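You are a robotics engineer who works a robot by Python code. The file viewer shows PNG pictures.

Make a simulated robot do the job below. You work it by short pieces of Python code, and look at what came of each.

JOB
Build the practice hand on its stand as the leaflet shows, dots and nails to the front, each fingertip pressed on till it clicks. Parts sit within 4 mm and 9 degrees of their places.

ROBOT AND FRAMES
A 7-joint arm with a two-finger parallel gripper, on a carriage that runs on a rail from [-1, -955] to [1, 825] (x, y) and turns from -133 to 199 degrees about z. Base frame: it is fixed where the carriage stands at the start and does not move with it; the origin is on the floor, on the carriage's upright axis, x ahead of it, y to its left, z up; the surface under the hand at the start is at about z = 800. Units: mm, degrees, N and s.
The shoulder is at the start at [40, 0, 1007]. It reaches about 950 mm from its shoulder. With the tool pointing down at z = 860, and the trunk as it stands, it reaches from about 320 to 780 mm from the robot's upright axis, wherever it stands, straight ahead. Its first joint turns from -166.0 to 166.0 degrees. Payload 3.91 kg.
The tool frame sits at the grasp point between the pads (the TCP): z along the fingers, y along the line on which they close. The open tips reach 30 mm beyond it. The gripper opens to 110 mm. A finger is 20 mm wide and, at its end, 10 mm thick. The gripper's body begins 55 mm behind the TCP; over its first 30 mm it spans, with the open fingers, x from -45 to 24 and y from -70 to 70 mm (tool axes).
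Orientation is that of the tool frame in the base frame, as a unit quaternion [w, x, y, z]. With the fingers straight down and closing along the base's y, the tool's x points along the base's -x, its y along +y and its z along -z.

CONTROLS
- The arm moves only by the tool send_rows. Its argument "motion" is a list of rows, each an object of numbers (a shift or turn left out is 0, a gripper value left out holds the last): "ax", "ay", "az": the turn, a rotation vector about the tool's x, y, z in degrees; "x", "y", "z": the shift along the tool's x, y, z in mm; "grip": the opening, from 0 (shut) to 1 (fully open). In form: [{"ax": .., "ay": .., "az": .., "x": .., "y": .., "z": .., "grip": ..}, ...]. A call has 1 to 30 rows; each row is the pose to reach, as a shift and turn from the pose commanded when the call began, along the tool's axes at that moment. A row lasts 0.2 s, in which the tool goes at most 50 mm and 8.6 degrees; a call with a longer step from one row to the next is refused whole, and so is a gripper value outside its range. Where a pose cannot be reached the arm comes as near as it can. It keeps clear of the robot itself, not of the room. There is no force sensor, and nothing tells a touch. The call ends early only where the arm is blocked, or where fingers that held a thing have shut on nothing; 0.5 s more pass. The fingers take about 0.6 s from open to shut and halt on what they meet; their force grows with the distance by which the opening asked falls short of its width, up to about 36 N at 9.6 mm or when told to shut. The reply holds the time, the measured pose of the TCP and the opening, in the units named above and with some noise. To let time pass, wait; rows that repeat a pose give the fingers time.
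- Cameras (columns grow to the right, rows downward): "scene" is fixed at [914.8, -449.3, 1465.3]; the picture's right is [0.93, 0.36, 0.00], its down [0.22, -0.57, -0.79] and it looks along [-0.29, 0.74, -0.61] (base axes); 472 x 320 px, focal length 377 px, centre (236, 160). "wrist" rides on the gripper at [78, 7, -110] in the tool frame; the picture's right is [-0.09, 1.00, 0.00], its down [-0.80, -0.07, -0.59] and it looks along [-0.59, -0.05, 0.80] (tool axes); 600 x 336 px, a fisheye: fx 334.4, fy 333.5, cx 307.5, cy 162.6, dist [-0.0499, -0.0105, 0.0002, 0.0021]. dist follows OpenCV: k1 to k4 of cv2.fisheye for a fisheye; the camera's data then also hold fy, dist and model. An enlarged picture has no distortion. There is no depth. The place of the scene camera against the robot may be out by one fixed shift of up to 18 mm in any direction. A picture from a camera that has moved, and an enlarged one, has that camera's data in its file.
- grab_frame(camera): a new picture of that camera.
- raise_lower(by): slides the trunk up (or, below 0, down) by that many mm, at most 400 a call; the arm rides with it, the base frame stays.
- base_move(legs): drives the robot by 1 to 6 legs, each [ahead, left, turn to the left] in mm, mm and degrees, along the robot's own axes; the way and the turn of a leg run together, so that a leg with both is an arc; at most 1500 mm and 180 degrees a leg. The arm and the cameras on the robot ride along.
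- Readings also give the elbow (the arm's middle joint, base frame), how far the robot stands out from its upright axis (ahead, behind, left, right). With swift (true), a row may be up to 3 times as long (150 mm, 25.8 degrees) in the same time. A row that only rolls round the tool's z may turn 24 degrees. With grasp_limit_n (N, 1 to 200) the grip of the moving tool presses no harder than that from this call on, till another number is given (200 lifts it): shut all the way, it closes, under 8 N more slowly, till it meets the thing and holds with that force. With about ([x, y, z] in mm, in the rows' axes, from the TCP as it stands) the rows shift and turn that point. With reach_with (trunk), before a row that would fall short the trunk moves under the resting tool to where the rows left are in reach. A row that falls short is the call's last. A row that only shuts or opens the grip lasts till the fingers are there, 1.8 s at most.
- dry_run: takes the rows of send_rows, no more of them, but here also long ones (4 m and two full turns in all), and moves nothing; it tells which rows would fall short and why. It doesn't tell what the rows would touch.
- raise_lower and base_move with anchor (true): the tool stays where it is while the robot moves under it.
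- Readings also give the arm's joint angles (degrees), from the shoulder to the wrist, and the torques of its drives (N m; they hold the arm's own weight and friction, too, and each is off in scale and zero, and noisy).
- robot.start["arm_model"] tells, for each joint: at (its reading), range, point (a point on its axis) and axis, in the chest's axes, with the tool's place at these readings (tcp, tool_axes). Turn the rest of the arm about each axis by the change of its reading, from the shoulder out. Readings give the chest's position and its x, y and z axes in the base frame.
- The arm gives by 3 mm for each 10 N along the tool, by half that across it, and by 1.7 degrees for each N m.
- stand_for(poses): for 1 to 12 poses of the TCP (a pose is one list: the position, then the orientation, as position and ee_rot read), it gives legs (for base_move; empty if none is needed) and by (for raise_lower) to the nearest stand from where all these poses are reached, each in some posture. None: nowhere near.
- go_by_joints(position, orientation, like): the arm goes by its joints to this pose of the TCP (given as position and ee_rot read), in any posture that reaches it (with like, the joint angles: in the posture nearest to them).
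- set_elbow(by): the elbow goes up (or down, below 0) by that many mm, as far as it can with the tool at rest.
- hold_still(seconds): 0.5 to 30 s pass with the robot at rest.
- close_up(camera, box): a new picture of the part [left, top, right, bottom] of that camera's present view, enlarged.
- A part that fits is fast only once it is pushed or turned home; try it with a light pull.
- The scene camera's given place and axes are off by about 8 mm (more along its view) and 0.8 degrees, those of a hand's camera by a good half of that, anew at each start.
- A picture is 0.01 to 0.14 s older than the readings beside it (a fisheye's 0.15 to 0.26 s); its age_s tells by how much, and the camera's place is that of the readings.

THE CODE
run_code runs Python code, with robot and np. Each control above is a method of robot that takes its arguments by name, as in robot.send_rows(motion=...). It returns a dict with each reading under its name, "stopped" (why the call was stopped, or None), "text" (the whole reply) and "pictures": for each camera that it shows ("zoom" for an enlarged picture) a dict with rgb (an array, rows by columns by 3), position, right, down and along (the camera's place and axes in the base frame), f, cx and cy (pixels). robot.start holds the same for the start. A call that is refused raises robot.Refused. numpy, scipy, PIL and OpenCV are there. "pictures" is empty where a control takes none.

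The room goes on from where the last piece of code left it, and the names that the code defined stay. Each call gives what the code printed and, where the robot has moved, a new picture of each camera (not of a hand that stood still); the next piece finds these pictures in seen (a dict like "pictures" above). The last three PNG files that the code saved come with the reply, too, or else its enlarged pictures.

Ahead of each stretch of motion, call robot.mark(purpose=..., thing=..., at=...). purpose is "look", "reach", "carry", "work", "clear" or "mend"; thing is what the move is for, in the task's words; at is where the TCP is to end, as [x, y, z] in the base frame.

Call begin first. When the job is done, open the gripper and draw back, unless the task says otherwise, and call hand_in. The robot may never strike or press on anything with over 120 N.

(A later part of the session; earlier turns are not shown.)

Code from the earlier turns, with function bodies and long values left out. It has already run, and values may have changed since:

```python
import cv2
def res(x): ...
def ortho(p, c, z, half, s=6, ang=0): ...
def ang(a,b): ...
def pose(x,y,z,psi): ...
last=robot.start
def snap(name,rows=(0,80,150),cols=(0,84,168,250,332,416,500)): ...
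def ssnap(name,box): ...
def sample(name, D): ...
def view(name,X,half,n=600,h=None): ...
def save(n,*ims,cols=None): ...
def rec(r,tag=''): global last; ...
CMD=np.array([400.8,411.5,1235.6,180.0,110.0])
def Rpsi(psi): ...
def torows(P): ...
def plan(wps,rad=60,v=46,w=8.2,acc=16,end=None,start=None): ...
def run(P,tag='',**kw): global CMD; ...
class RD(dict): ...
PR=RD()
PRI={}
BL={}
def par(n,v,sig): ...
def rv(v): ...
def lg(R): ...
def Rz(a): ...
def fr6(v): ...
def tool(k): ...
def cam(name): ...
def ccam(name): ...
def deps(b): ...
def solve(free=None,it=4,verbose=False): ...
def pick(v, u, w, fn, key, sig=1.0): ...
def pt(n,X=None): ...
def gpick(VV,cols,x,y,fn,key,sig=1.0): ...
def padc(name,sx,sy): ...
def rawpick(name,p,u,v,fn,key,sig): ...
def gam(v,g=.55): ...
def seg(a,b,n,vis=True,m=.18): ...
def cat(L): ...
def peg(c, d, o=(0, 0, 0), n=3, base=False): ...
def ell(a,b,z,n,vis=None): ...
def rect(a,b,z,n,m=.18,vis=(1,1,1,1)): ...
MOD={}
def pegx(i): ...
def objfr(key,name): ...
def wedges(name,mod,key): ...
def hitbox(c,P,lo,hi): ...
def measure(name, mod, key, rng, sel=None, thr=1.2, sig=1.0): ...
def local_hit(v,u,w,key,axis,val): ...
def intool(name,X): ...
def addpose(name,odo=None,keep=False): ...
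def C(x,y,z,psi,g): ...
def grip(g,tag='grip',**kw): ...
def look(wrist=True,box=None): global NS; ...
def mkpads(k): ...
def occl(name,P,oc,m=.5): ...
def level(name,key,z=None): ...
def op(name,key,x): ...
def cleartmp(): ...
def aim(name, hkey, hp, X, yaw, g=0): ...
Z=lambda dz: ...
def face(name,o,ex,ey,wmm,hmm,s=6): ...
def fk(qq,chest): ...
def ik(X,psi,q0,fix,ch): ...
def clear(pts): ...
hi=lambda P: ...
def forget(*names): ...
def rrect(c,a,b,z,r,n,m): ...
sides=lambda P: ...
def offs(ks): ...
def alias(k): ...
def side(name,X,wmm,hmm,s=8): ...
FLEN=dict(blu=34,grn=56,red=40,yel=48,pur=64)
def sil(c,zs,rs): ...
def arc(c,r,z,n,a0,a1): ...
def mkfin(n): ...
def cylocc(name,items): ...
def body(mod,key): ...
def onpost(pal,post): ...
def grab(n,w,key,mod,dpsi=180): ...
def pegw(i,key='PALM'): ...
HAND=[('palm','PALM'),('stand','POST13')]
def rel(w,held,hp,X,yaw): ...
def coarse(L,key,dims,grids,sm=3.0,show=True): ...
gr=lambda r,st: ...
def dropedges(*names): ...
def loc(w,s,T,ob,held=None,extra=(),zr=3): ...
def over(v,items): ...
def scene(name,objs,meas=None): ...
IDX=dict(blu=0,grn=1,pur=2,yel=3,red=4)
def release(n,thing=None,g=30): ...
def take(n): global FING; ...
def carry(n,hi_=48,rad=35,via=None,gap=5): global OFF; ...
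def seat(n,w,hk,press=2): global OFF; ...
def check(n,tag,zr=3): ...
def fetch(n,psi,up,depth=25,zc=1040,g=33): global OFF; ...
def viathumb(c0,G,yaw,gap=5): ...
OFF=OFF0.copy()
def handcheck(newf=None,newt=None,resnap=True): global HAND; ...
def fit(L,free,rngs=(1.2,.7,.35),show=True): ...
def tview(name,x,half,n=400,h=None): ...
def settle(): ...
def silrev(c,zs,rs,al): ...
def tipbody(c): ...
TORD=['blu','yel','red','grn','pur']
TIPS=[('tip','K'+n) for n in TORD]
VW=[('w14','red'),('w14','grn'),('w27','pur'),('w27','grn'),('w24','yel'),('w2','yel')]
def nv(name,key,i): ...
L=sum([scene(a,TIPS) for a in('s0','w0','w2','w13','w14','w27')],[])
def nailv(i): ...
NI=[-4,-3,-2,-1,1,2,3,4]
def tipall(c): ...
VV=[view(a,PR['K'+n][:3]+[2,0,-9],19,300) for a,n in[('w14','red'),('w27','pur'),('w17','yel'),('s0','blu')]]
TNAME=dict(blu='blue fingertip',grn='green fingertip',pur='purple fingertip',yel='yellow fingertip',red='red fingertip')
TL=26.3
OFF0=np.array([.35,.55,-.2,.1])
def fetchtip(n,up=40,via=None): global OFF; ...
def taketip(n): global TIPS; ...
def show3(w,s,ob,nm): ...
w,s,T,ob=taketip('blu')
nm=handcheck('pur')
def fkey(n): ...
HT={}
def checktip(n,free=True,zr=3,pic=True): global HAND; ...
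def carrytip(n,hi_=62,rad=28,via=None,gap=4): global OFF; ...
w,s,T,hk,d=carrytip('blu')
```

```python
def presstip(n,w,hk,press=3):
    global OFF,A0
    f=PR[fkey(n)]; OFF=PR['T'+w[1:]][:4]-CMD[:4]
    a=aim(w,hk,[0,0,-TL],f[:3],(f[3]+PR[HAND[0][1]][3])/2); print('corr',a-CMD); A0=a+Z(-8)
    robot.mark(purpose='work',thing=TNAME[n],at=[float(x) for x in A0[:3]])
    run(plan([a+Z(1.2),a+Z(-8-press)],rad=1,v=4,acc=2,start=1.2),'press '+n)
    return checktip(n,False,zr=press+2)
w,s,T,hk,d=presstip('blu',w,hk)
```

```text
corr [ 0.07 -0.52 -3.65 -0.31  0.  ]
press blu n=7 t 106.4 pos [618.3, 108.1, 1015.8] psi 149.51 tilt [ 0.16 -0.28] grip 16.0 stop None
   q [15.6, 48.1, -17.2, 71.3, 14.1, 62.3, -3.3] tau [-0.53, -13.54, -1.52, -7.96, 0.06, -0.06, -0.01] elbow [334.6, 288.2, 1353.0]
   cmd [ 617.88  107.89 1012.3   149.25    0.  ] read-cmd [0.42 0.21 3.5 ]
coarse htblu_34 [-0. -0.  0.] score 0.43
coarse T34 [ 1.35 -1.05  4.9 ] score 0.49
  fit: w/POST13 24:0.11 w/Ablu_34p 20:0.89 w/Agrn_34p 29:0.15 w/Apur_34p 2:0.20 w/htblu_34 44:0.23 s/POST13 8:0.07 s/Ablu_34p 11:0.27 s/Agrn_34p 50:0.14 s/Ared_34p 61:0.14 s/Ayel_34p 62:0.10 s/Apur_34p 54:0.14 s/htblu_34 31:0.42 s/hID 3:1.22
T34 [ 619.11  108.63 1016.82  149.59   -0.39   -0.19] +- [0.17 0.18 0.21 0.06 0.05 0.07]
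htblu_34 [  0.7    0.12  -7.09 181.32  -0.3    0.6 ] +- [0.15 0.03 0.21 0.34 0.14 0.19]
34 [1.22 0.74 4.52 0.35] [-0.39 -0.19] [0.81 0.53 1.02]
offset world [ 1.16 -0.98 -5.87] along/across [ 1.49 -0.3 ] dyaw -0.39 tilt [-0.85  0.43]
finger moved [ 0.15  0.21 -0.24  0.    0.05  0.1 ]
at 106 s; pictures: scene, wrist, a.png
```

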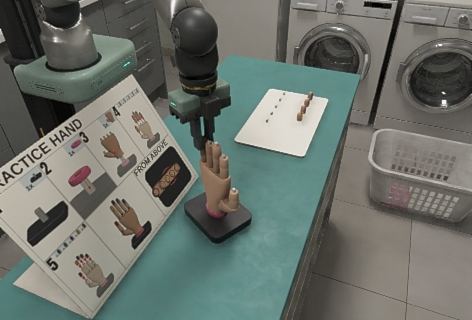

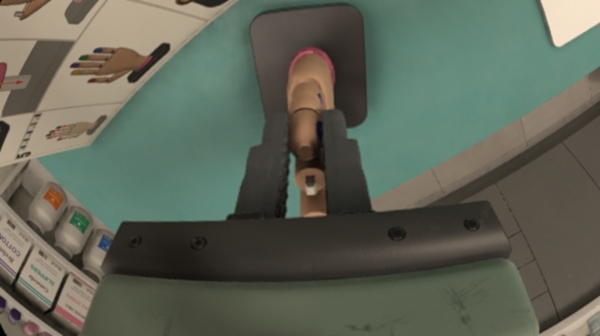

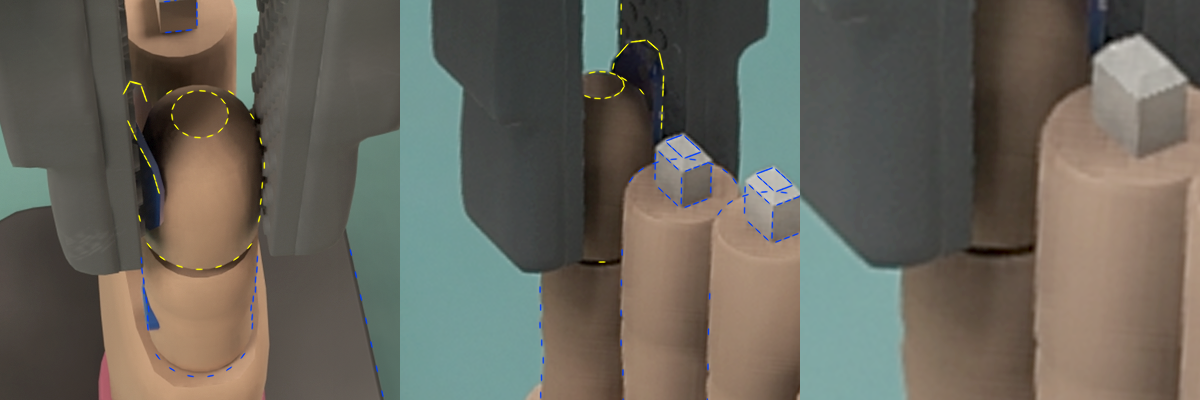

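```python
def gapview(n,names,half=14,size=300):
    f=PR[fkey(n)]; return [gam(view(k,f[:3]-[0,0,8],half,size),.65) for k in names]
def dz(d,tag,v=2):
    return run(plan([CMD+Z(d)],v=v,acc=2),tag)
w0_,s0_=w,s
dz(-3.5,'press more')
w,s,T=look(box=[160,75,250,225])
save('a.png',*gapview('blu',[s0_,s,w0_,w]))
```

```text
press more n=3 t 107.2 pos [618.4, 110.5, 1015.2] psi 149.40 tilt [ 0.24 -0.42] grip 16.0 stop None
   q [15.5, 48.2, -17.2, 71.4, 14.1, 62.1, -3.3] tau [-0.72, -11.06, -0.85, -5.41, 0.12, -0.22, 0.05] elbow [334.2, 286.9, 1353.5]
   cmd [ 617.88  107.89 1008.8   149.25    0.  ] read-cmd [0.52 2.61 6.4 ]
at 107 s; pictures: scene, wrist, a.png
```

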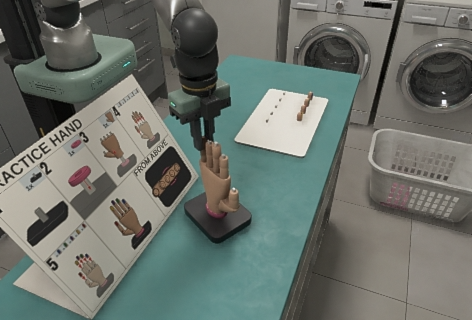

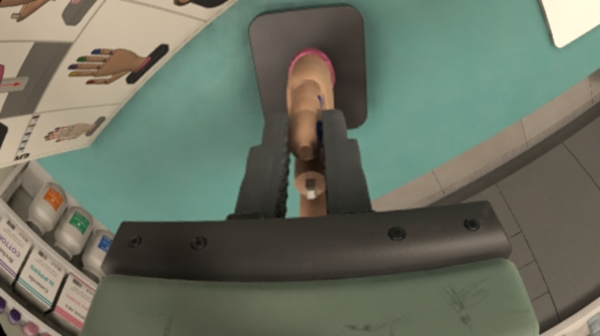

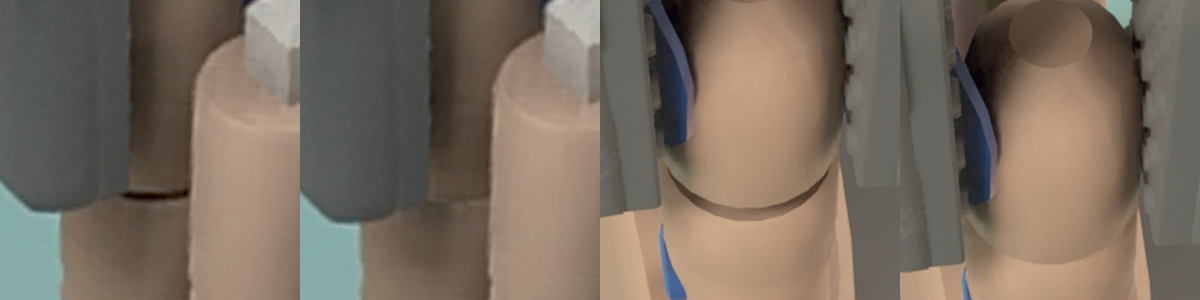

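```python
w0_,s0_=w,s
dz(A0[2]+2.5-CMD[2],'pull',v=4); settle()
w,s,T=look(box=[160,75,250,225])
X=pegw(0,HAND[0][1])
save('a.png',*[gam(view(k,X+[0,0,2],24,300,400),.65) for k in(s0_,s,w0_,w)])
```

```text
pull n=5 t 108.7 pos [618.6, 108.3, 1018.4] psi 149.62 tilt [ 0.16 -0.28] grip 16.0 stop None
   q [15.6, 47.9, -17.2, 71.3, 14.0, 62.6, -3.2] tau [-0.11, -16.73, -2.58, -11.32, -0.08, 0.12, 0.04] elbow [333.2, 292.0, 1353.4]
   cmd [ 617.88  107.89 1017.8   149.25    0.  ] read-cmd [0.72 0.41 0.6 ]
hold t 109.2 pos [618.5, 108.1, 1018.5] psi 149.62 tilt [ 0.16 -0.28] grip 16.0 stop None
   q [15.6, 47.9, -17.2, 71.2, 14.0, 62.7, -3.2] tau [-0.49, -16.49, -2.37, -10.82, -0.06, 0.04, 0.03] elbow [333.2, 292.0, 1353.4]
at 109 s; pictures: scene, wrist, a.png
```

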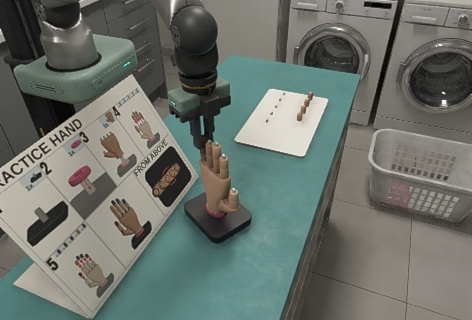

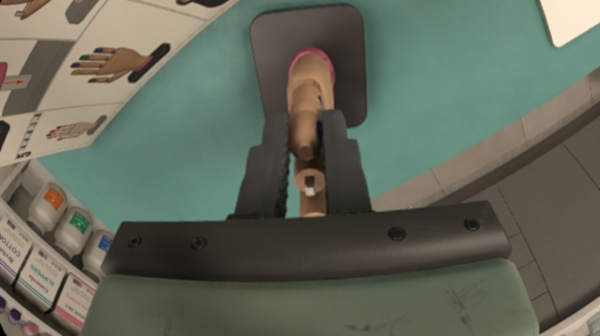

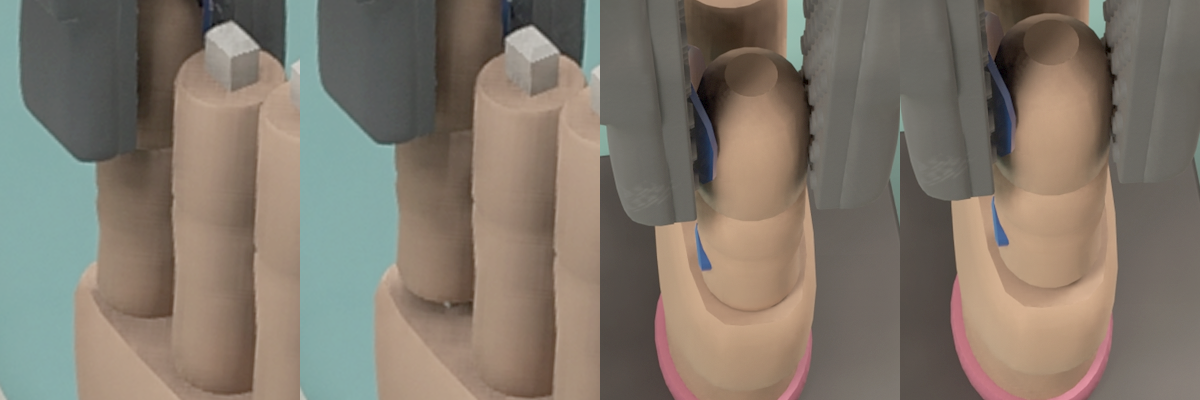

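```python
dz(A0[2]-1.5-CMD[2],'back down',v=3)
release('blu',TNAME['blu']); fetchtip('red',up=42)
w,s,T,ob=taketip('red'); nm=handcheck(newt='blu'); show3(w,s,ob,nm)
```

```text
back down n=3 t 110.1 pos [619.6, 108.0, 1015.9] psi 149.62 tilt [ 0.16 -0.28] grip 16.0 stop None
   q [15.6, 48.1, -17.1, 71.4, 14.0, 62.3, -3.3] tau [-0.14, -15.16, -1.89, -9.93, -0.07, 0.01, 0.05] elbow [329.2, 288.1, 1353.3]
   cmd [ 617.88  107.89 1013.8   149.25    0.  ] read-cmd [1.72 0.11 2.1 ]
open n=1 t 110.7 pos [619.3, 107.4, 1014.7] psi 149.51 tilt [-0.08  0.14] grip 30.2 stop None
   q [15.9, 48.4, -16.9, 71.0, 14.2, 62.8, -3.5] tau [-0.37, -16.93, -2.33, -10.73, -0.01, 0.01, 0.03] elbow [337.1, 287.5, 1353.9]
   cmd [ 617.88  107.89 1013.8   149.25   30.  ] read-cmd [ 1.42 -0.49  0.9 ]
to tip red n=21 t 115.3 pos [720.5, 596.4, 840.6] psi 89.51 tilt [0. 0.] grip 33.0 stop None
   q [-25.2, 77.2, -22.3, 42.5, 24.4, 63.4, 99.1] tau [0.11, -18.76, -2.78, -10.78, 0.0, -0.05, -0.02] elbow [387.2, 532.1, 1176.8]
   cmd [721.49 595.67 841.4   89.43  33.  ] read-cmd [-0.99  0.73 -0.8 ]
grip n=1 t 115.9 pos [720.5, 596.3, 840.5] psi 89.51 tilt [0. 0.] grip 16.2 stop None
   q [-25.2, 77.3, -22.3, 42.5, 24.4, 63.4, 99.1] tau [-0.28, -19.36, -2.83, -10.35, 0.0, 0.04, 0.03] elbow [387.2, 532.1, 1176.8]
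   cmd [721.49 595.67 841.4   89.43   0.  ] read-cmd [-0.99  0.63 -0.9 ]
coarse htred [-1.   0.3 -2. ] score 0.45
coarse T37 [-0.45  0.75 -0.45] score 0.44
  fit: w/Kyel 10:1.66 w/Kgrn 47:0.37 w/htred 46:0.22 w/TRAY 38:0.11 s/Kyel 51:0.27 s/Kgrn 10:0.18 s/htred 30:0.25
T37 [721.25 597.   840.8   89.44  -0.03  -0.07] +- [0.03 0.03 0.07 0.03 0.04 0.03]
htred [ -0.78   0.13  -6.33 180.15  -0.22   0.12] +- [0.11 0.03 0.15 0.34 0.13 0.18]
37 [-0.24  1.34 -0.6   0.01] [-0.03 -0.07] [0.75 0.7  0.3 ]
moved by [-0.72  0.    0.22]
hand: {'POST13': 0.08, 'Ablu_37': 0.09, 'Agrn_37': 0.12, 'Ared_37': 0.13, 'Ayel_37': 0.11, 'Apur_37': 0.13, 'Nblu_37': 0.13}
seat error [ 0.22  0.15  0.16 -0.99  0.18  0.25]
at 116 s; pictures: scene, wrist, a.png
```

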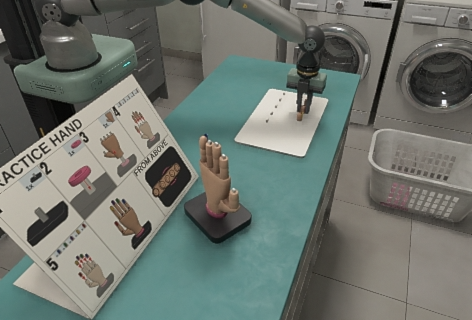

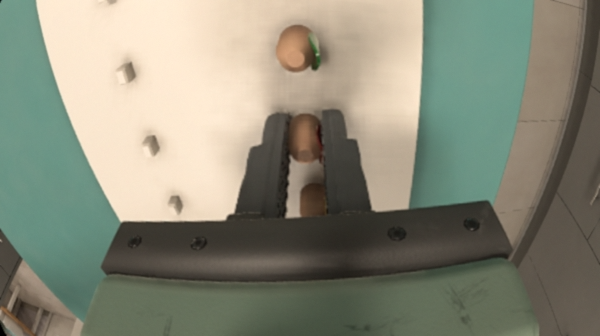

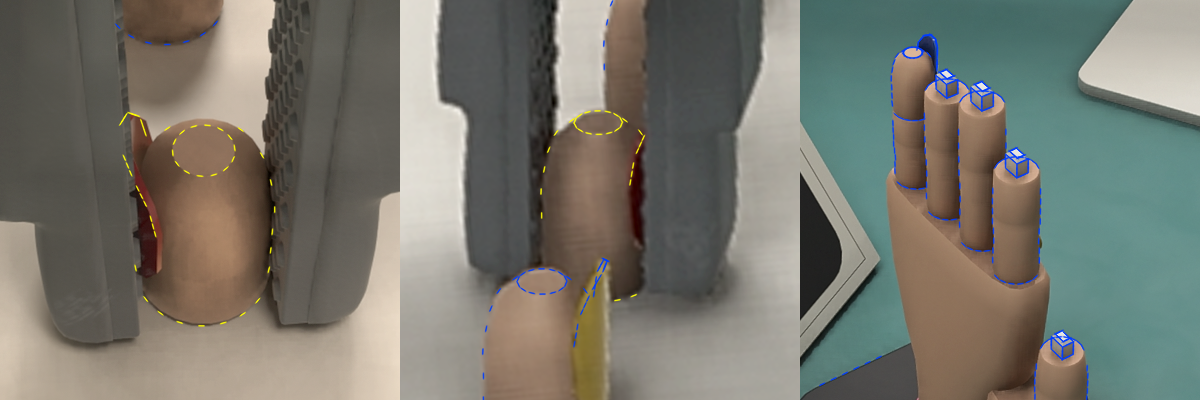

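```python
def viathumb2(c0,G,yaw,gap):
    a=G+Rz(-29.5)@[-6,45,0]
    return plan([c0+Z(130),C(705,230,G[2]+24,yaw,0),C(a[0],a[1],G[2]+22,yaw,0),C(G[0],G[1],G[2]+18,yaw,0),C(G[0],G[1],G[2]+gap,yaw,0)],rad=[80,50,16,12],end=3,start=8)
w,s,T,hk,d=carrytip('red',via=viathumb2)
```

```text
red tip over peg n=25 t 121.3 pos [703.8, 61.1, 971.3] psi 150.09 tilt [-0.03 -0.11] grip 16.2 stop None
   q [22.8, 73.6, -14.3, 26.4, 13.8, 80.7, 0.8] tau [-0.4, -19.62, -1.17, -11.87, -0.01, 0.0, 0.05] elbow [384.1, 227.1, 1198.8]
   cmd [702.76  60.86 972.56 150.19   0.  ] read-cmd [ 1.04  0.24 -1.26]
hold t 121.8 pos [703.8, 61.1, 971.4] psi 150.09 tilt [-0.03 -0.11] grip 16.2 stop None
   q [22.8, 73.6, -14.3, 26.4, 13.8, 80.7, 0.8] tau [-0.27, -19.67, -1.33, -11.59, -0.03, 0.07, 0.06] elbow [384.1, 227.1, 1198.8]
coarse htred_38 [-0.1 -0.2  0. ] score 0.44
coarse T38 [-0.3   0.3  -0.45] score 0.35
  fit: w/POST13 19:0.27 w/Agrn_37 28:0.28 w/Ared_37 1:0.92 w/Ayel_37 37:0.22 w/Apur_37 51:0.46 w/Nblu_37 1:0.00 w/htred_38 18:0.17 s/POST13 8:0.07 s/Ared_37 34:0.20 s/Apur_37 3:0.24 s/htred_38 36:0.46 s/hID 4:0.86
T38 [702.85  61.53 971.6  150.11  -0.08   0.03] +- [0.07 0.07 0.13 0.06 0.03 0.03]
htred_38 [ -0.7   -0.03  -6.17 179.76   0.21  -0.01] +- [0.1  0.04 0.13 0.47 0.54 0.51]
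38 [ 0.09  0.67 -0.95 -0.08] [-0.08  0.03] [-0.95  0.43  0.2 ]
offset world [-0.39  0.11  3.43] along/across [-0.4 -0.1] dyaw -0.31 tilt [0.14 0.25]
at 122 s; pictures: scene, wrist, a.png
```

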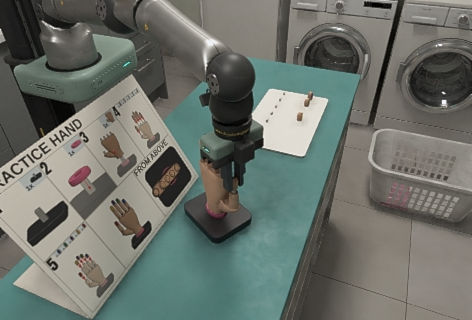

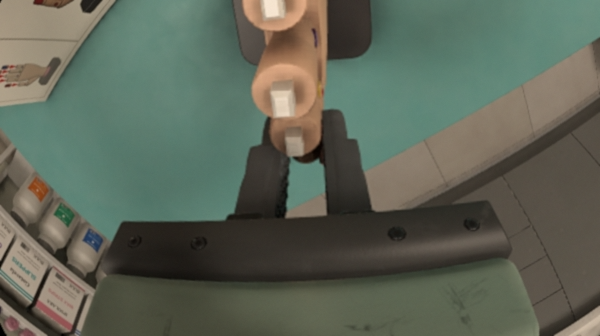

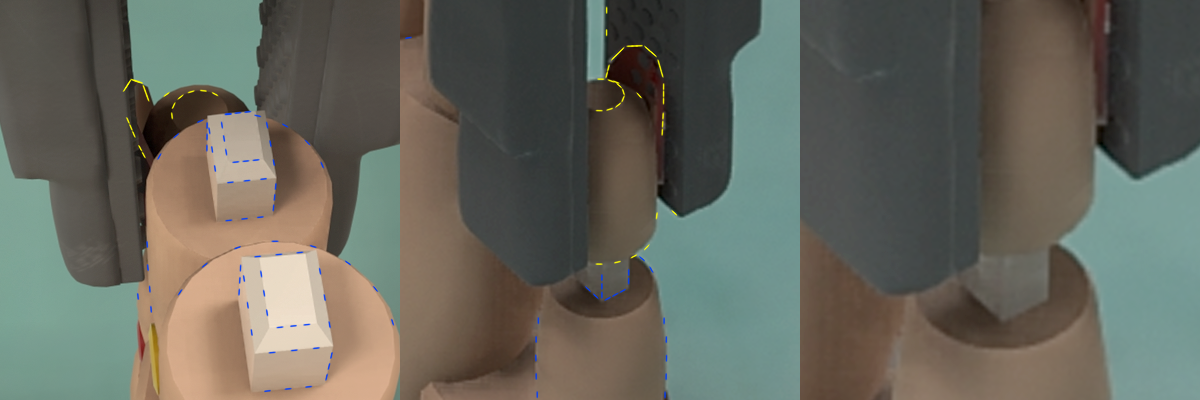

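```python
def presstip(n,w,hk,press=6):
    global OFF,A0
    f=PR[fkey(n)]; OFF=PR['T'+w[1:]][:4]-CMD[:4]
    a=aim(w,hk,[0,0,-TL],f[:3],(f[3]+PR[HAND[0][1]][3])/2); print('corr',a-CMD); A0=a+Z(-8)
    robot.mark(purpose='work',thing=TNAME[n],at=[float(x) for x in A0[:3]])
    run(plan([a+Z(1.2),a+Z(-8-press)],rad=1,v=3.5,acc=2,start=1.2),'press '+n)
    return look(box=[160,75,260,245])
s0_=s
w,s,T=presstip('red',w,hk,5.5)
save('a.png',*gapview('red',[s0_,s],16,300),*[over(view(k,PR['POST13'][:3]-[0,0,45],85,300),[('stand','POST13'),HAND[0]]) for k in(s0_,s)])
```

```text
corr [ 0.39 -0.12 -3.43  0.6   0.  ]
press red n=8 t 123.6 pos [704.3, 61.2, 959.0] psi 150.71 tilt [ 0.19 -0.17] grip 16.2 stop None
   q [22.7, 74.5, -14.1, 26.6, 13.8, 79.3, 0.3] tau [-0.26, -16.44, -0.82, -8.48, 0.07, 0.32, 0.07] elbow [383.4, 229.6, 1192.6]
   cmd [703.14  60.74 955.62 150.8    0.  ] read-cmd [1.16 0.46 3.38]
at 124 s; pictures: scene, wrist, a.png
```

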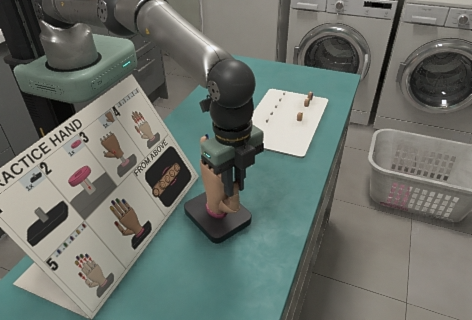

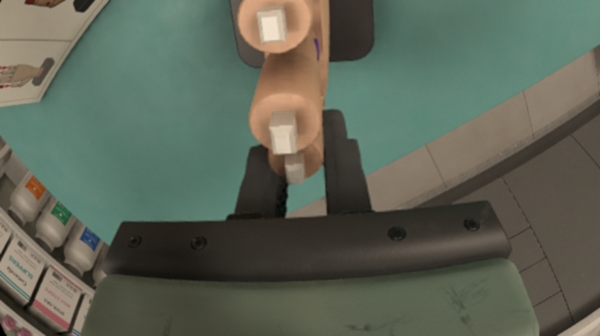

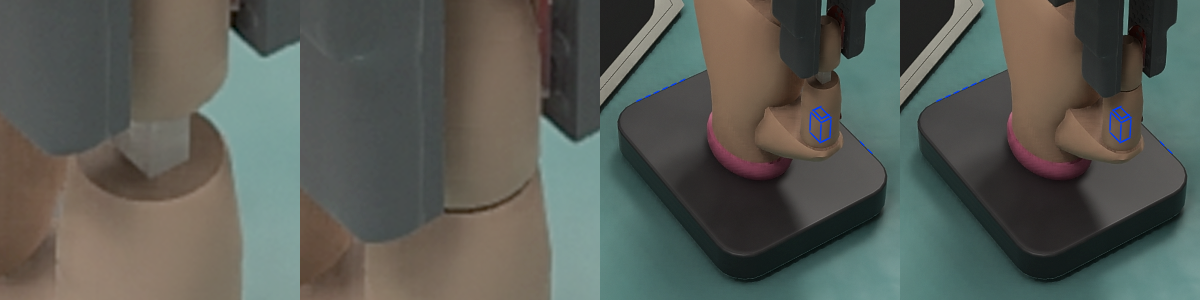

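```python
def shift(a,b,X,half=14):
    A,B=[cv2.cvtColor(view(k,X,half,200)['rgb'],cv2.COLOR_RGB2GRAY).astype(np.float32) for k in(a,b)]
    M=np.eye(2,3,dtype=np.float32); _,M=cv2.findTransformECC(A,B,M,cv2.MOTION_TRANSLATION); return M[:,2]*half/100
def standshift(a,b):
    o,R=fr6(PR['POST13']); print('stand corner shifts (right, down) mm',[shift(a,b,o+R@c) for c in([62,50,-48],[-62,50,-55],[-62,-50,-48])])
standshift(s0_,s); save('a.png',np.zeros((8,8,3),np.uint8))
```

```text
stand corner shifts (right, down) mm [array([-0., -0.], dtype=float32), array([ 0., -0.], dtype=float32), array([ 0., -0.], dtype=float32)]
at 124 s; pictures: a.png
```

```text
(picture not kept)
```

```python
s1_=s
dz(-3,'press more'); w,s,T=look(wrist=False,box=[160,75,260,245]); standshift(s0_,s)
save('a.png',*gapview('red',[s1_,s],16,300))
```

```text
press more n=3 t 124.3 pos [703.9, 61.0, 958.8] psi 150.68 tilt [ 0.53 -0.26] grip 16.2 stop None
   q [22.7, 74.3, -14.1, 27.3, 13.8, 78.8, 0.2] tau [-1.07, -14.88, -0.86, -5.67, -0.05, 0.33, -0.02] elbow [383.4, 228.0, 1196.1]
   cmd [703.14  60.74 952.62 150.8    0.  ] read-cmd [0.76 0.26 6.18]
stand corner shifts (right, down) mm [array([-0., -0.], dtype=float32), array([ 0., -0.], dtype=float32), array([-0., -0.], dtype=float32)]
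at 124 s; pictures: scene, wrist, a.png
```

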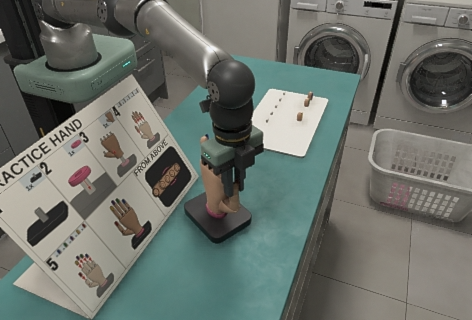

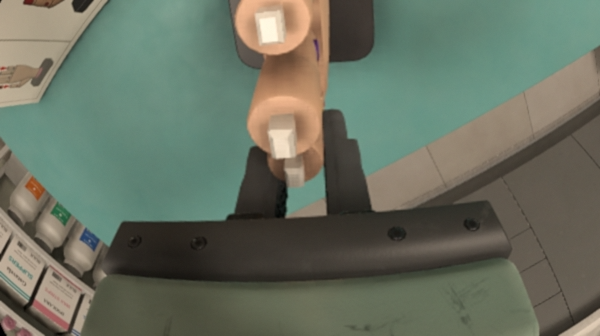

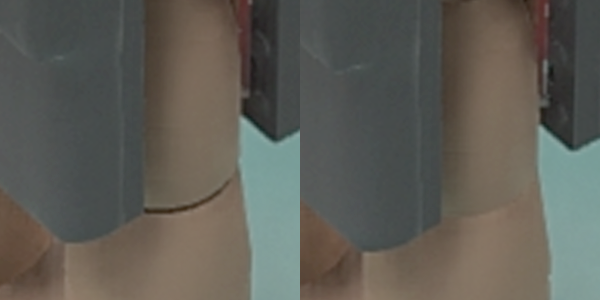

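```python
def pull(n,wrist=False):
    global w,s,T
    s0_=s; w0_=w
    run(np.vstack([plan([CMD+Z(A0[2]+2.5-CMD[2])],v=4,acc=2)]),'pull')
    w,s,T=look(wrist=wrist,box=[160,75,260,245]); X=pegw(IDX[n],HAND[0][1])+[0,0,FLEN[n]/2-16]
    save('a.png',*[gam(view(k,X,24,330,520),.65) for k in((s0_,s,w0_,w) if wrist else (s0_,s))])
pull('red')
```

```text
pull n=5 t 125.7 pos [703.0, 61.2, 964.2] psi 150.57 tilt [-0.03 -0.11] grip 16.2 stop None
   q [22.8, 74.2, -14.1, 26.6, 13.7, 79.9, 0.3] tau [0.05, -19.53, -1.22, -12.11, -0.09, 0.09, 0.02] elbow [384.9, 225.6, 1197.3]
   cmd [703.14  60.74 963.62 150.8    0.  ] read-cmd [-0.14  0.46  0.58]
at 126 s; pictures: scene, wrist, a.png
```

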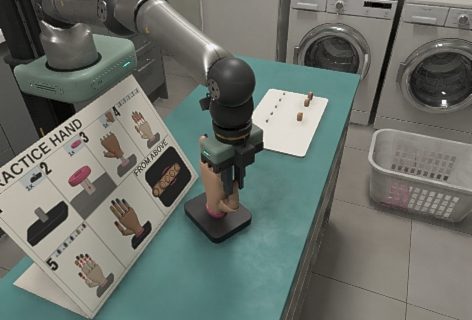

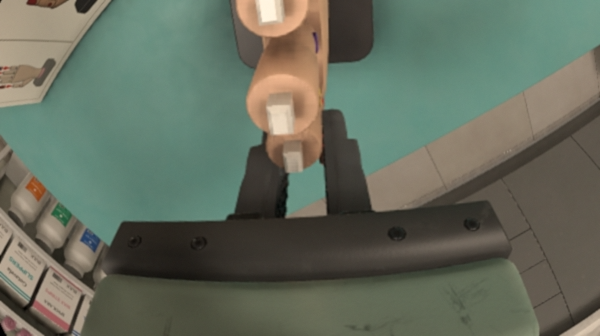

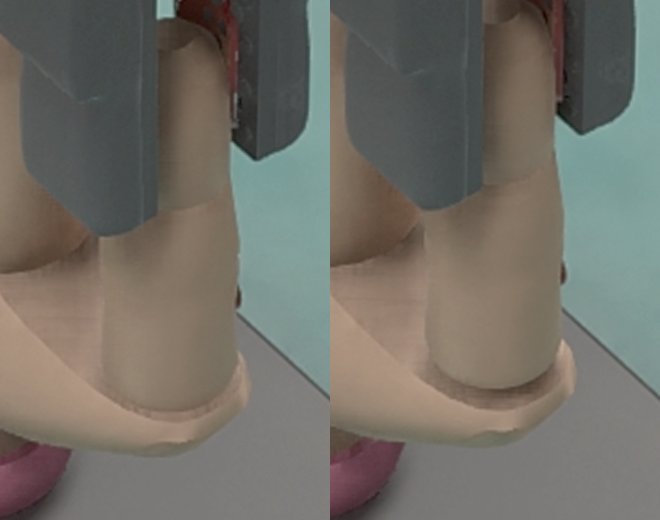

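```python
dz(A0[2]-.6-CMD[2],'back down',v=3)
release('red',TNAME['red'])
def outthumb(c0,k,zg,psi):
    a=c0[:3]+Rz(-29.5)@[-6,48,0]
    return plan([c0+Z(45),np.array([a[0],a[1],1006,c0[3],32]),C(705,230,1000,c0[3]-8,33),C(k[0],k[1],960,psi,33),C(k[0],k[1],zg,psi,33)],rad=[11,16,50,65],end=6,start=5)
fetchtip('yel',via=outthumb)
w,s,T,ob=taketip('yel'); nm=handcheck(newt='red'); show3(w,s,ob,nm)
for m,k in HAND: print(k,PR[k])
```

```text
back down n=3 t 126.5 pos [703.6, 60.9, 961.6] psi 150.57 tilt [-0.03 -0.11] grip 16.2 stop None
   q [22.8, 74.3, -14.1, 26.7, 13.7, 79.7, 0.3] tau [-0.34, -19.59, -1.01, -11.1, -0.05, 0.01, 0.05] elbow [381.4, 229.2, 1194.8]
   cmd [703.14  60.74 960.52 150.8    0.  ] read-cmd [0.46 0.16 1.08]
open n=1 t 127.1 pos [703.6, 60.9, 961.5] psi 150.57 tilt [-0.03 -0.11] grip 30.3 stop None
   q [22.8, 74.3, -14.1, 26.7, 13.7, 79.7, 0.3] tau [-0.43, -19.36, -1.05, -11.68, -0.06, 0.07, 0.03] elbow [381.4, 229.2, 1194.8]
   cmd [703.14  60.74 960.52 150.8   30.  ] read-cmd [0.46 0.16 0.98]
to tip yel n=23 t 132.0 pos [721.8, 551.2, 839.7] psi 89.19 tilt [-0.16  0.  ] grip 33.0 stop None
   q [-22.9, 75.0, -23.4, 48.1, 26.1, 61.0, 94.0] tau [-0.37, -19.38, -2.9, -10.08, 0.01, -0.01, 0.05] elbow [394.9, 513.0, 1192.3]
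   cmd [721.24 549.6  841.4   89.17  33.  ] read-cmd [ 0.56  1.6  -1.7 ]
grip n=1 t 132.6 pos [721.8, 551.2, 839.8] psi 89.19 tilt [-0.08 -0.08] grip 15.8 stop None
   q [-22.9, 75.0, -23.4, 48.1, 26.1, 61.0, 94.0] tau [-0.46, -19.23, -3.23, -10.07, -0.03, -0.01, 0.0] elbow [394.9, 513.0, 1192.3]
   cmd [721.24 549.6  841.4   89.17   0.  ] read-cmd [ 0.56  1.6  -1.6 ]
coarse htyel [-0.9  0.1  1. ] score 0.50
coarse T42 [ 0.9   0.6  -0.15] score 0.37
  fit: w/Kpur 12:0.19 w/htyel 42:0.22 w/TRAY 45:0.04 s/htyel 34:0.24
T42 [722.42 550.68 840.85  89.17   0.02   0.1 ] +- [0.07 0.09 0.11 0.03 0.04 0.04]
htyel [ -0.49   0.07  -6.36 180.6   -0.19   0.12] +- [0.1  0.03 0.14 0.34 0.15 0.19]
42 [ 1.18  1.07 -0.55  0.01] [0.02 0.1 ] [ 0.62 -0.52  1.05]
moved by [0.74 0.04 0.21]
hand: {'POST13': 0.08, 'Ablu_42': 0.16, 'Agrn_42': 0.09, 'Ared_42': 0.22, 'Ayel_42': 0.12, 'Apur_42': 0.11, 'Nblu_42': 0.12, 'Nred_42': 0.1}
seat error [ 0.07  0.04 -0.01 -0.2  -0.09 -0.04]
PALM_42 [647.87  92.54 963.46 -29.24  -0.09  -0.06]
POST13 [647.98  92.37 865.76 150.69  -0.     0.  ]
Ablu_42 [617.61 109.58 989.55 -28.69  -0.16  -0.13]
Agrn_42 [ 637.89   98.23 1011.55  -29.15    0.08    0.26]
Ared_42 [703.87  60.98 935.71 -29.82  -0.05  -0.08]
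Ayel_42 [ 677.64   75.48 1003.52  -29.1     0.05    0.11]
Apur_42 [ 657.96   87.23 1019.47  -29.83   -0.03    0.16]
Nblu_42 [ 617.61  109.65 1008.02  -29.78    0.19    0.32]
Nred_42 [703.86  61.02 953.99 -30.02  -0.09  -0.04]
at 133 s; pictures: scene, wrist, a.png
```

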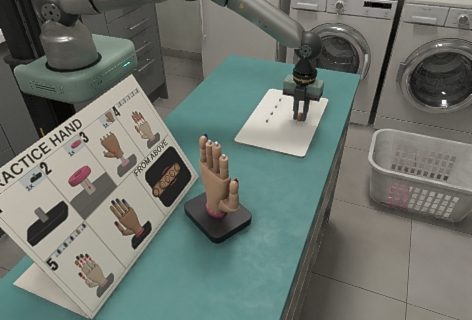

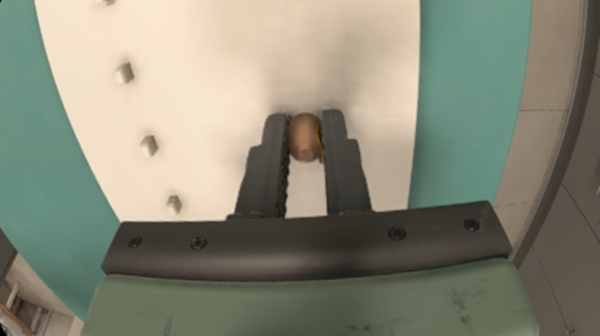

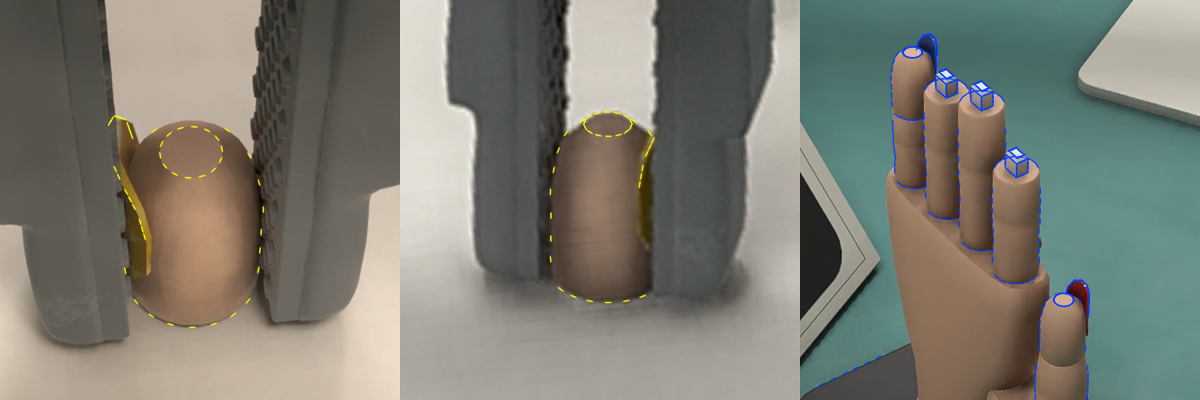

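```python
OFF0=np.array([.3,.8,-.5,.05])
w,s,T,hk,d=carrytip('yel',hi_=52)
```

```text
yel tip over peg n=21 t 137.2 pos [678.3, 75.3, 1041.8] psi 150.09 tilt [ 0.19 -0.17] grip 15.8 stop None
   q [20.1, 60.1, -15.7, 43.1, 13.9, 77.9, -1.1] tau [-0.62, -18.85, -1.92, -11.43, -0.07, 0.01, 0.08] elbow [361.9, 253.7, 1286.1]
   cmd [ 676.86   74.94 1040.68  150.25    0.  ] read-cmd [1.44 0.36 1.12]
hold t 137.7 pos [678.2, 75.3, 1042.0] psi 150.09 tilt [ 0.19 -0.17] grip 15.8 stop None
   q [20.1, 60.1, -15.7, 43.1, 13.9, 77.9, -1.1] tau [-0.16, -18.53, -1.87, -11.71, -0.05, 0.04, 0.06] elbow [361.9, 253.7, 1286.1]
coarse htyel_43 [-0.1 -0.   0. ] score 0.49
coarse T43 [-0.    0.45  0.9 ] score 0.43
  fit: w/POST13 20:0.42 w/Agrn_42 48:0.22 w/Ared_42 3:0.09 w/Ayel_42 9:0.26 w/Apur_42 48:0.34 w/Nblu_42 14:0.19 w/htyel_43 41:0.34 s/POST13 8:0.07 s/Ablu_42 12:0.13 s/Agrn_42 26:0.13 s/Ared_42 21:0.28 s/Ayel_42 40:0.17 s/Apur_42 11:0.18 s/Nblu_42 49:0.10 s/Nred_42 51:0.14 s/htyel_43 33:0.40 s/hID 4:0.64
T43 [ 677.27   76.2  1040.96  150.1    -0.14   -0.13] +- [0.08 0.08 0.18 0.05 0.03 0.04]
htyel_43 [ -0.43   0.04  -6.26 180.58   0.02   0.89] +- [0.11 0.03 0.16 0.35 0.14 0.18]
43 [ 0.41  1.27  0.28 -0.15] [-0.14 -0.13] [-0.93  0.9  -1.04]
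offset world [0.46 0.14 4.91] along/across [0.34 0.35] dyaw -0.53 tilt [-0.9  0.6]
at 138 s; pictures: scene, wrist, a.png
```

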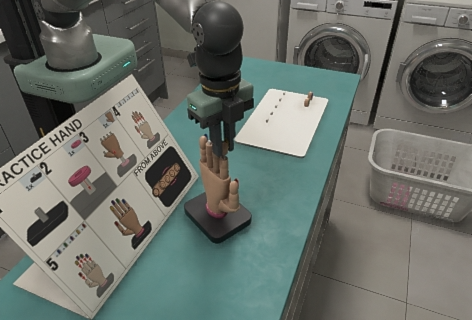

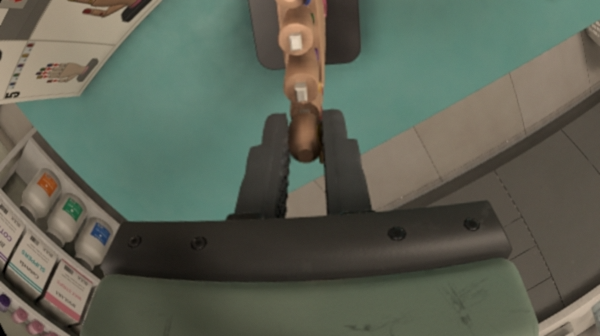

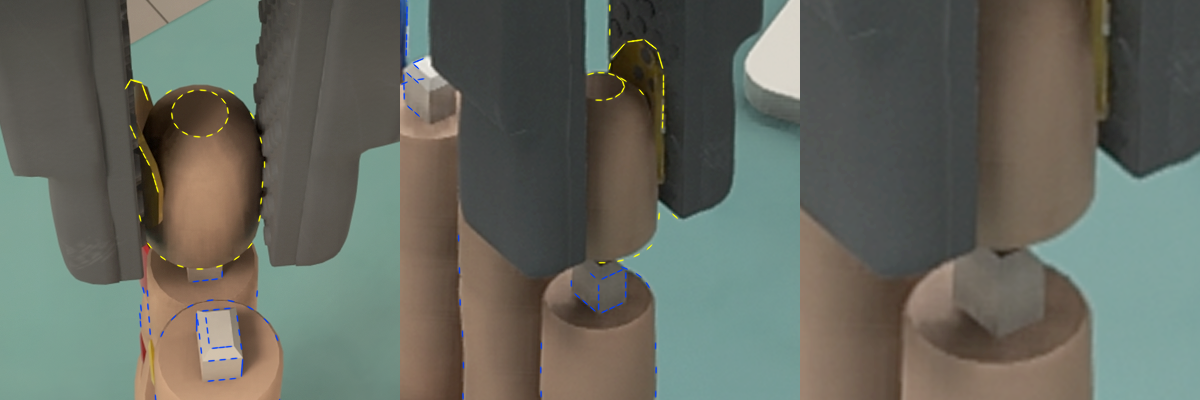

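```python
PR[hk][5]=.4
s0_=s
w,s,T=presstip('yel',w,hk,7); standshift(s0_,s)
save('a.png',*gapview('yel',[s0_,s,w],16,300))
```

```text
corr [-0.27 -0.26 -4.91  0.31  0.  ]
press yel n=8 t 139.3 pos [676.1, 75.5, 1028.0] psi 150.57 tilt [ 0.61 -0.4 ] grip 15.8 stop None
   q [20.1, 60.3, -15.5, 44.9, 13.8, 75.4, -1.8] tau [-0.22, -12.19, -0.69, -4.51, -0.1, 0.34, -0.01] elbow [364.5, 255.1, 1284.1]
   cmd [ 676.59   74.68 1020.77  150.56    0.  ] read-cmd [-0.49  0.82  7.23]
stand corner shifts (right, down) mm [array([-0.,  0.], dtype=float32), array([-0., -0.], dtype=float32), array([0., 0.], dtype=float32)]
at 139 s; pictures: scene, wrist, a.png
```

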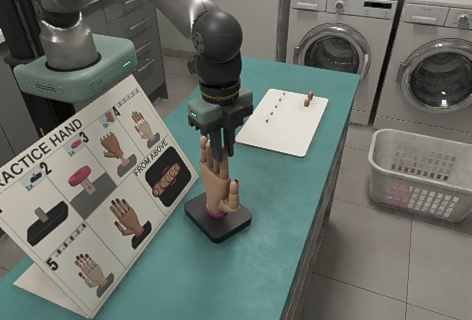

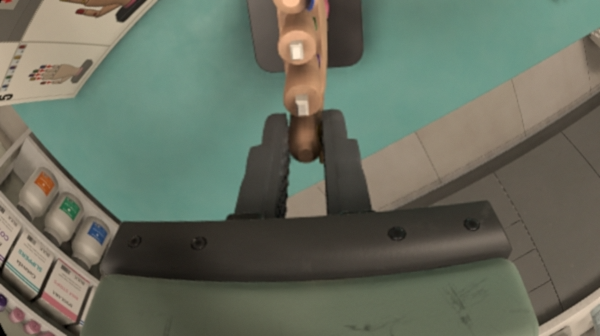

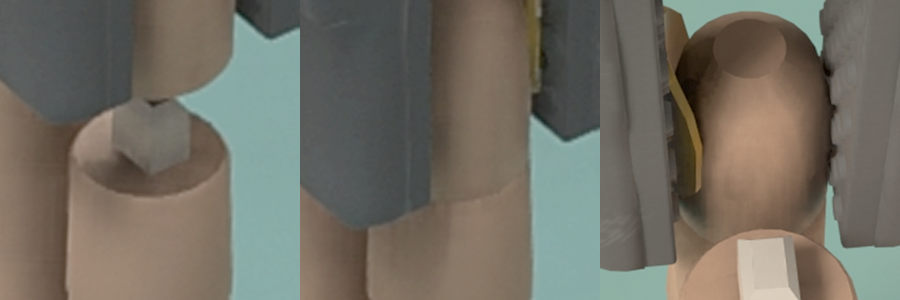

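```python
pull('yel')
```

```text
pull n=5 t 140.7 pos [677.7, 75.0, 1031.5] psi 150.45 tilt [ 0.19 -0.17] grip 15.8 stop None
   q [20.2, 60.4, -15.5, 44.3, 13.8, 76.4, -1.7] tau [-0.22, -18.72, -2.07, -11.57, -0.13, 0.04, 0.05] elbow [364.7, 253.5, 1282.6]
   cmd [ 676.59   74.68 1030.27  150.56    0.  ] read-cmd [1.11 0.32 1.23]
at 141 s; pictures: scene, wrist, a.png
```

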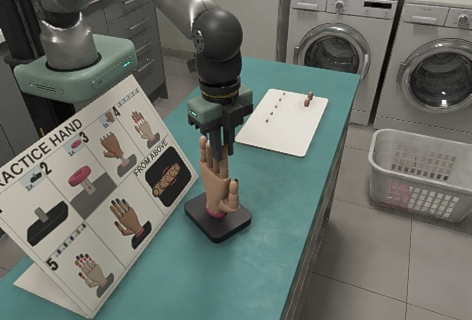

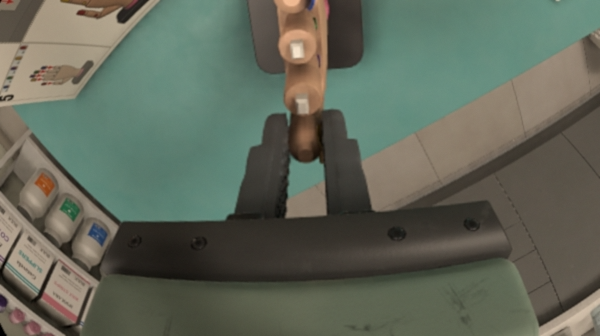

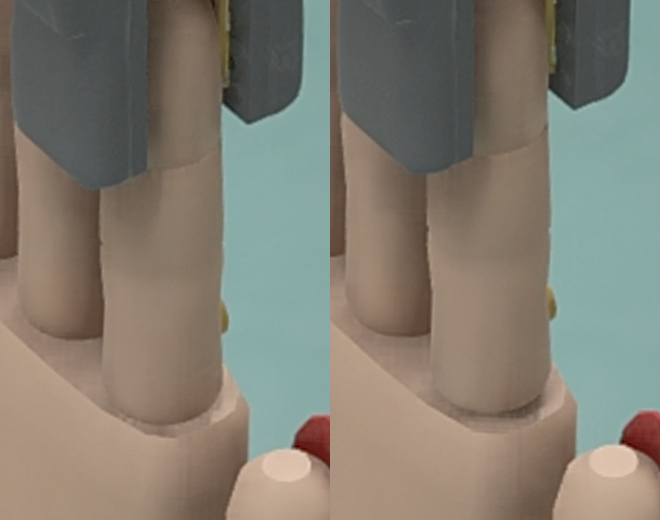

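```python
dz(A0[2]-1.0-CMD[2],'back down',v=3)
release('yel',TNAME['yel'])
OFF=OFF0.copy(); k=PR['Kgrn'].copy(); psi=k[3]-180; c0=CMD.copy()
robot.mark(purpose='reach',thing=TNAME['grn'],at=[k[0],k[1],841])
run(plan([c0+Z(68),C(k[0]-15,k[1]-220,1030,psi,33),C(k[0],k[1]-68,890,psi,33)],rad=[30,130],end=10),'toward green')
rec(robot.base_move(legs=[[0,68,0]]),'base'); CMD[1]+=68; print(last['robot x, y, heading'],np.array(last['position'])-CMD[:3])
par('O1',[0,0,0,0],[2,4,.3,.2]); ODO='O1'
OFF[:3]=np.array(last['position'])-CMD[:3]
w,s,T=look()
ob=loc(w,s,T,TIPS+[('tray','TRAY')],extra=['O1']); print(PR['O1'],intool(w,k[:3]))
nm=handcheck(newt='yel')
save('a.png',over(gam(view(w,k[:3],40,400),.8),ob),over(gam(view(s,k[:3]+[0,0,15],40,400),.8),ob),over(view(nm,pegw(2)+[10,-5,10],75,400),HAND))
```

```text
back down n=3 t 141.3 pos [677.5, 74.5, 1029.7] psi 150.45 tilt [ 0.3 -0.2] grip 15.8 stop None
   q [20.1, 60.5, -15.4, 44.5, 13.8, 76.1, -1.7] tau [-0.25, -16.83, -1.71, -9.8, -0.09, 0.07, 0.03] elbow [365.8, 252.2, 1283.2]
   cmd [ 676.59   74.68 1026.77  150.56    0.  ] read-cmd [ 0.91 -0.18  2.93]
open n=1 t 141.9 pos [676.5, 74.8, 1028.1] psi 150.45 tilt [ 0.3 -0.2] grip 30.1 stop None
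   q [20.1, 60.5, -15.4, 44.7, 13.8, 75.8, -1.8] tau [-0.38, -18.77, -1.74, -11.46, -0.01, 0.07, 0.04] elbow [365.8, 252.2, 1283.2]
   cmd [ 676.59   74.68 1026.77  150.56   30.  ] read-cmd [-0.09  0.12  1.33]
toward green n=17 t 145.8 pos [721.3, 574.0, 891.2] psi 89.92 tilt [ 0.08 -0.4 ] grip 33.0 stop None
   q [-24.9, 71.4, -24.1, 47.2, 24.8, 65.3, 96.0] tau [-0.41, -19.34, -3.17, -10.02, 0.05, -0.05, -0.02] elbow [382.5, 526.4, 1217.0]
   cmd [721.74 573.48 890.5   89.56  33.  ] read-cmd [-0.44  0.52  0.7 ]
base t 147.0 pos [721.5, 642.1, 889.7] psi 89.92 tilt [ 0.08 -0.4 ] grip 33.0 stop None
   q [-24.9, 71.4, -24.1, 47.3, 24.8, 65.2, 96.0] tau [-0.53, -19.38, -3.13, -10.14, 0.02, 0.01, 0.05] elbow [383.9, 591.0, 1216.7]
[-1.0, 452.6, -0.0] [-0.24  0.62 -0.8 ]
coarse T46 [0.75 1.2  1.2 ] score 0.63
  fit: w/Kgrn 49:0.33 w/Kpur 48:0.23 w/TRAY 23:0.10 s/Kgrn 51:0.23 s/Kpur 37:0.23
T46 [722.28 643.27 890.72  89.82  -0.33  -0.01] +- [0.05 0.06 0.1  0.03 0.06 0.04]
46 [0.54 1.79 0.22 0.26] [-0.33 -0.01] [0.78 1.17 1.02]
[-0.99 -2.37 -0.09  0.07] [ -0.66   0.25 -56.49]
hand: {'POST13': 0.08, 'Ablu_46': 0.05, 'Agrn_46': 0.08, 'Ared_46': 0.13, 'Ayel_46': 0.17, 'Apur_46': 0.12, 'Nblu_46': 0.1, 'Nred_46': 0.13, 'Nyel_46': 0.11}
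seat error [ 0.1   0.06  0.06 -0.92  0.32  0.44]
at 147 s; pictures: scene, wrist, a.png
```

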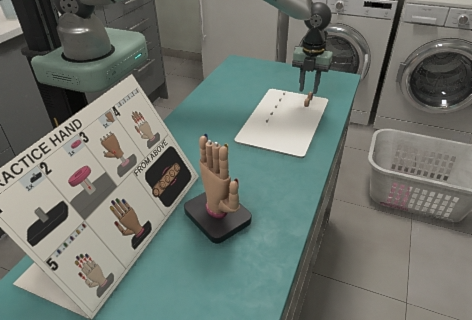

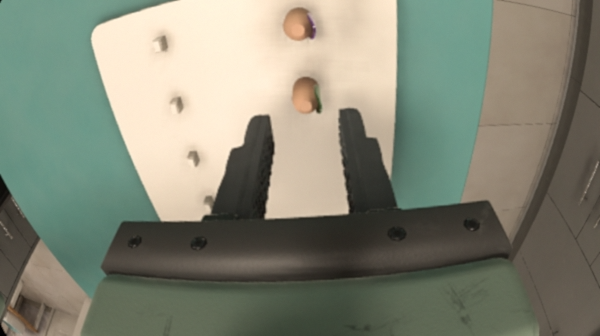

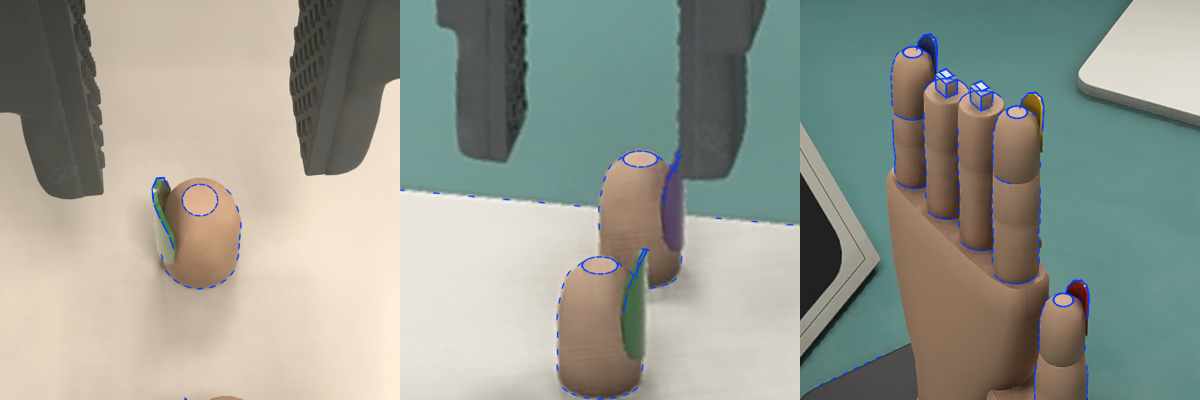

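```python
OFF=np.array([.55,1.7,-.1,.15]); OFF0=np.array([.3,1.7,-.1,.1])
run(plan([C(k[0],k[1],875,psi,33),C(k[0],k[1],841.2,psi,33)],rad=8,acc=8,end=6),'down')
w,s,T,ob=taketip('grn')
h=PR['htgrn']; assert abs(h[0])<2 and abs(h[3]-180)<4 and max(abs(h[4]),abs(h[5]))<2 and 15<last['grip_width']<17.5
w,s,T,hk,d=carrytip('grn',hi_=50)
```

```text
down n=6 t 148.4 pos [720.5, 641.6, 842.6] psi 89.92 tilt [ 0.08 -0.4 ] grip 33.0 stop None
   q [-24.3, 76.0, -23.2, 45.8, 25.3, 62.0, 96.0] tau [0.04, -19.15, -3.18, -9.71, -0.02, -0.07, 0.03] elbow [390.3, 595.6, 1190.0]
   cmd [721.49 640.58 841.3   89.46  33.  ] read-cmd [-0.99  1.02  1.3 ]
grip n=1 t 149.0 pos [720.5, 641.5, 842.4] psi 89.92 tilt [ 0.08 -0.4 ] grip 15.8 stop None
   q [-24.3, 76.0, -23.2, 45.8, 25.3, 62.0, 96.0] tau [-0.24, -19.18, -2.93, -10.14, 0.02, 0.02, 0.05] elbow [390.1, 591.2, 1184.5]
   cmd [721.49 640.58 841.3   89.46   0.  ] read-cmd [-0.99  0.92  1.1 ]
coarse htgrn [1.  0.2 0. ] score 0.46
coarse T47 [-0.45 -0.9   0.45] score 0.63
  fit: w/Kpur 50:0.42 w/htgrn 45:0.22 w/TRAY 18:0.10 s/Kpur 10:0.10 s/htgrn 36:0.21
T47 [721.59 641.34 841.56  89.81  -0.32  -0.01] +- [0.05 0.04 0.1  0.05 0.06 0.04]
htgrn [  0.98   0.17  -7.06 179.89  -0.22  -0.35] +- [0.11 0.03 0.15 0.35 0.14 0.19]
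47 [0.09 0.77 0.26 0.35] [-0.32 -0.01] [ 1.09 -0.16 -0.84]
moved by [-0.63  0.01  0.26]
grn tip over peg n=23 t 154.1 pos [642.0, 98.3, 1051.6] psi 150.93 tilt [-0.06 -0.22] grip 15.8 stop None
   q [24.4, 57.3, -15.4, 47.0, 13.0, 77.0, -6.8] tau [0.24, -18.16, -1.84, -11.77, -0.09, 0.12, 0.08] elbow [348.0, 302.4, 1301.0]
   cmd [ 638.59   96.06 1049.02  150.91    0.  ] read-cmd [3.41 2.24 2.58]
hold t 154.6 pos [641.8, 98.1, 1051.6] psi 150.82 tilt [-0.17 -0.19] grip 15.8 stop None
   q [24.5, 57.3, -15.4, 47.0, 13.0, 77.1, -6.7] tau [-0.49, -18.36, -1.94, -11.45, -0.04, 0.03, 0.02] elbow [346.2, 301.3, 1300.3]
coarse htgrn_48 [-0.1 -0.1 -3. ] score 0.45
coarse T48 [ 1.8  -0.15  2.85] score 0.47
  fit: w/POST13 28:0.51 w/Ablu_46 14:0.65 w/Agrn_46 17:0.25 w/Apur_46 1:0.25 w/Nblu_46 45:0.31 w/Nyel_46 35:0.47 w/htgrn_48 45:0.53 s/POST13 8:0.07 s/Ablu_46 12:0.10 s/Agrn_46 34:0.17 s/Ared_46 22:0.19 s/Ayel_46 22:0.14 s/Apur_46 49:0.11 s/Nblu_46 11:0.20 s/Nred_46 45:0.11 s/Nyel_46 51:0.15 s/htgrn_48 32:0.36 s/hID 5:0.49
T48 [ 640.74   97.8  1051.62  150.91   -0.27    0.19] +- [0.09 0.1  0.18 0.05 0.03 0.04]
htgrn_48 [  1.05   0.04  -6.92 178.78   0.1    0.47] +- [0.12 0.03 0.17 0.4  0.15 0.18]
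48 [2.15 1.74 2.6  0.  ] [-0.27  0.19] [-1.06 -0.3   0.02]
offset world [ 2.03 -0.3   6.86] along/across [1.93 0.71] dyaw -1.58 tilt [-0.17  0.59]
at 155 s; pictures: scene, wrist, a.png
```

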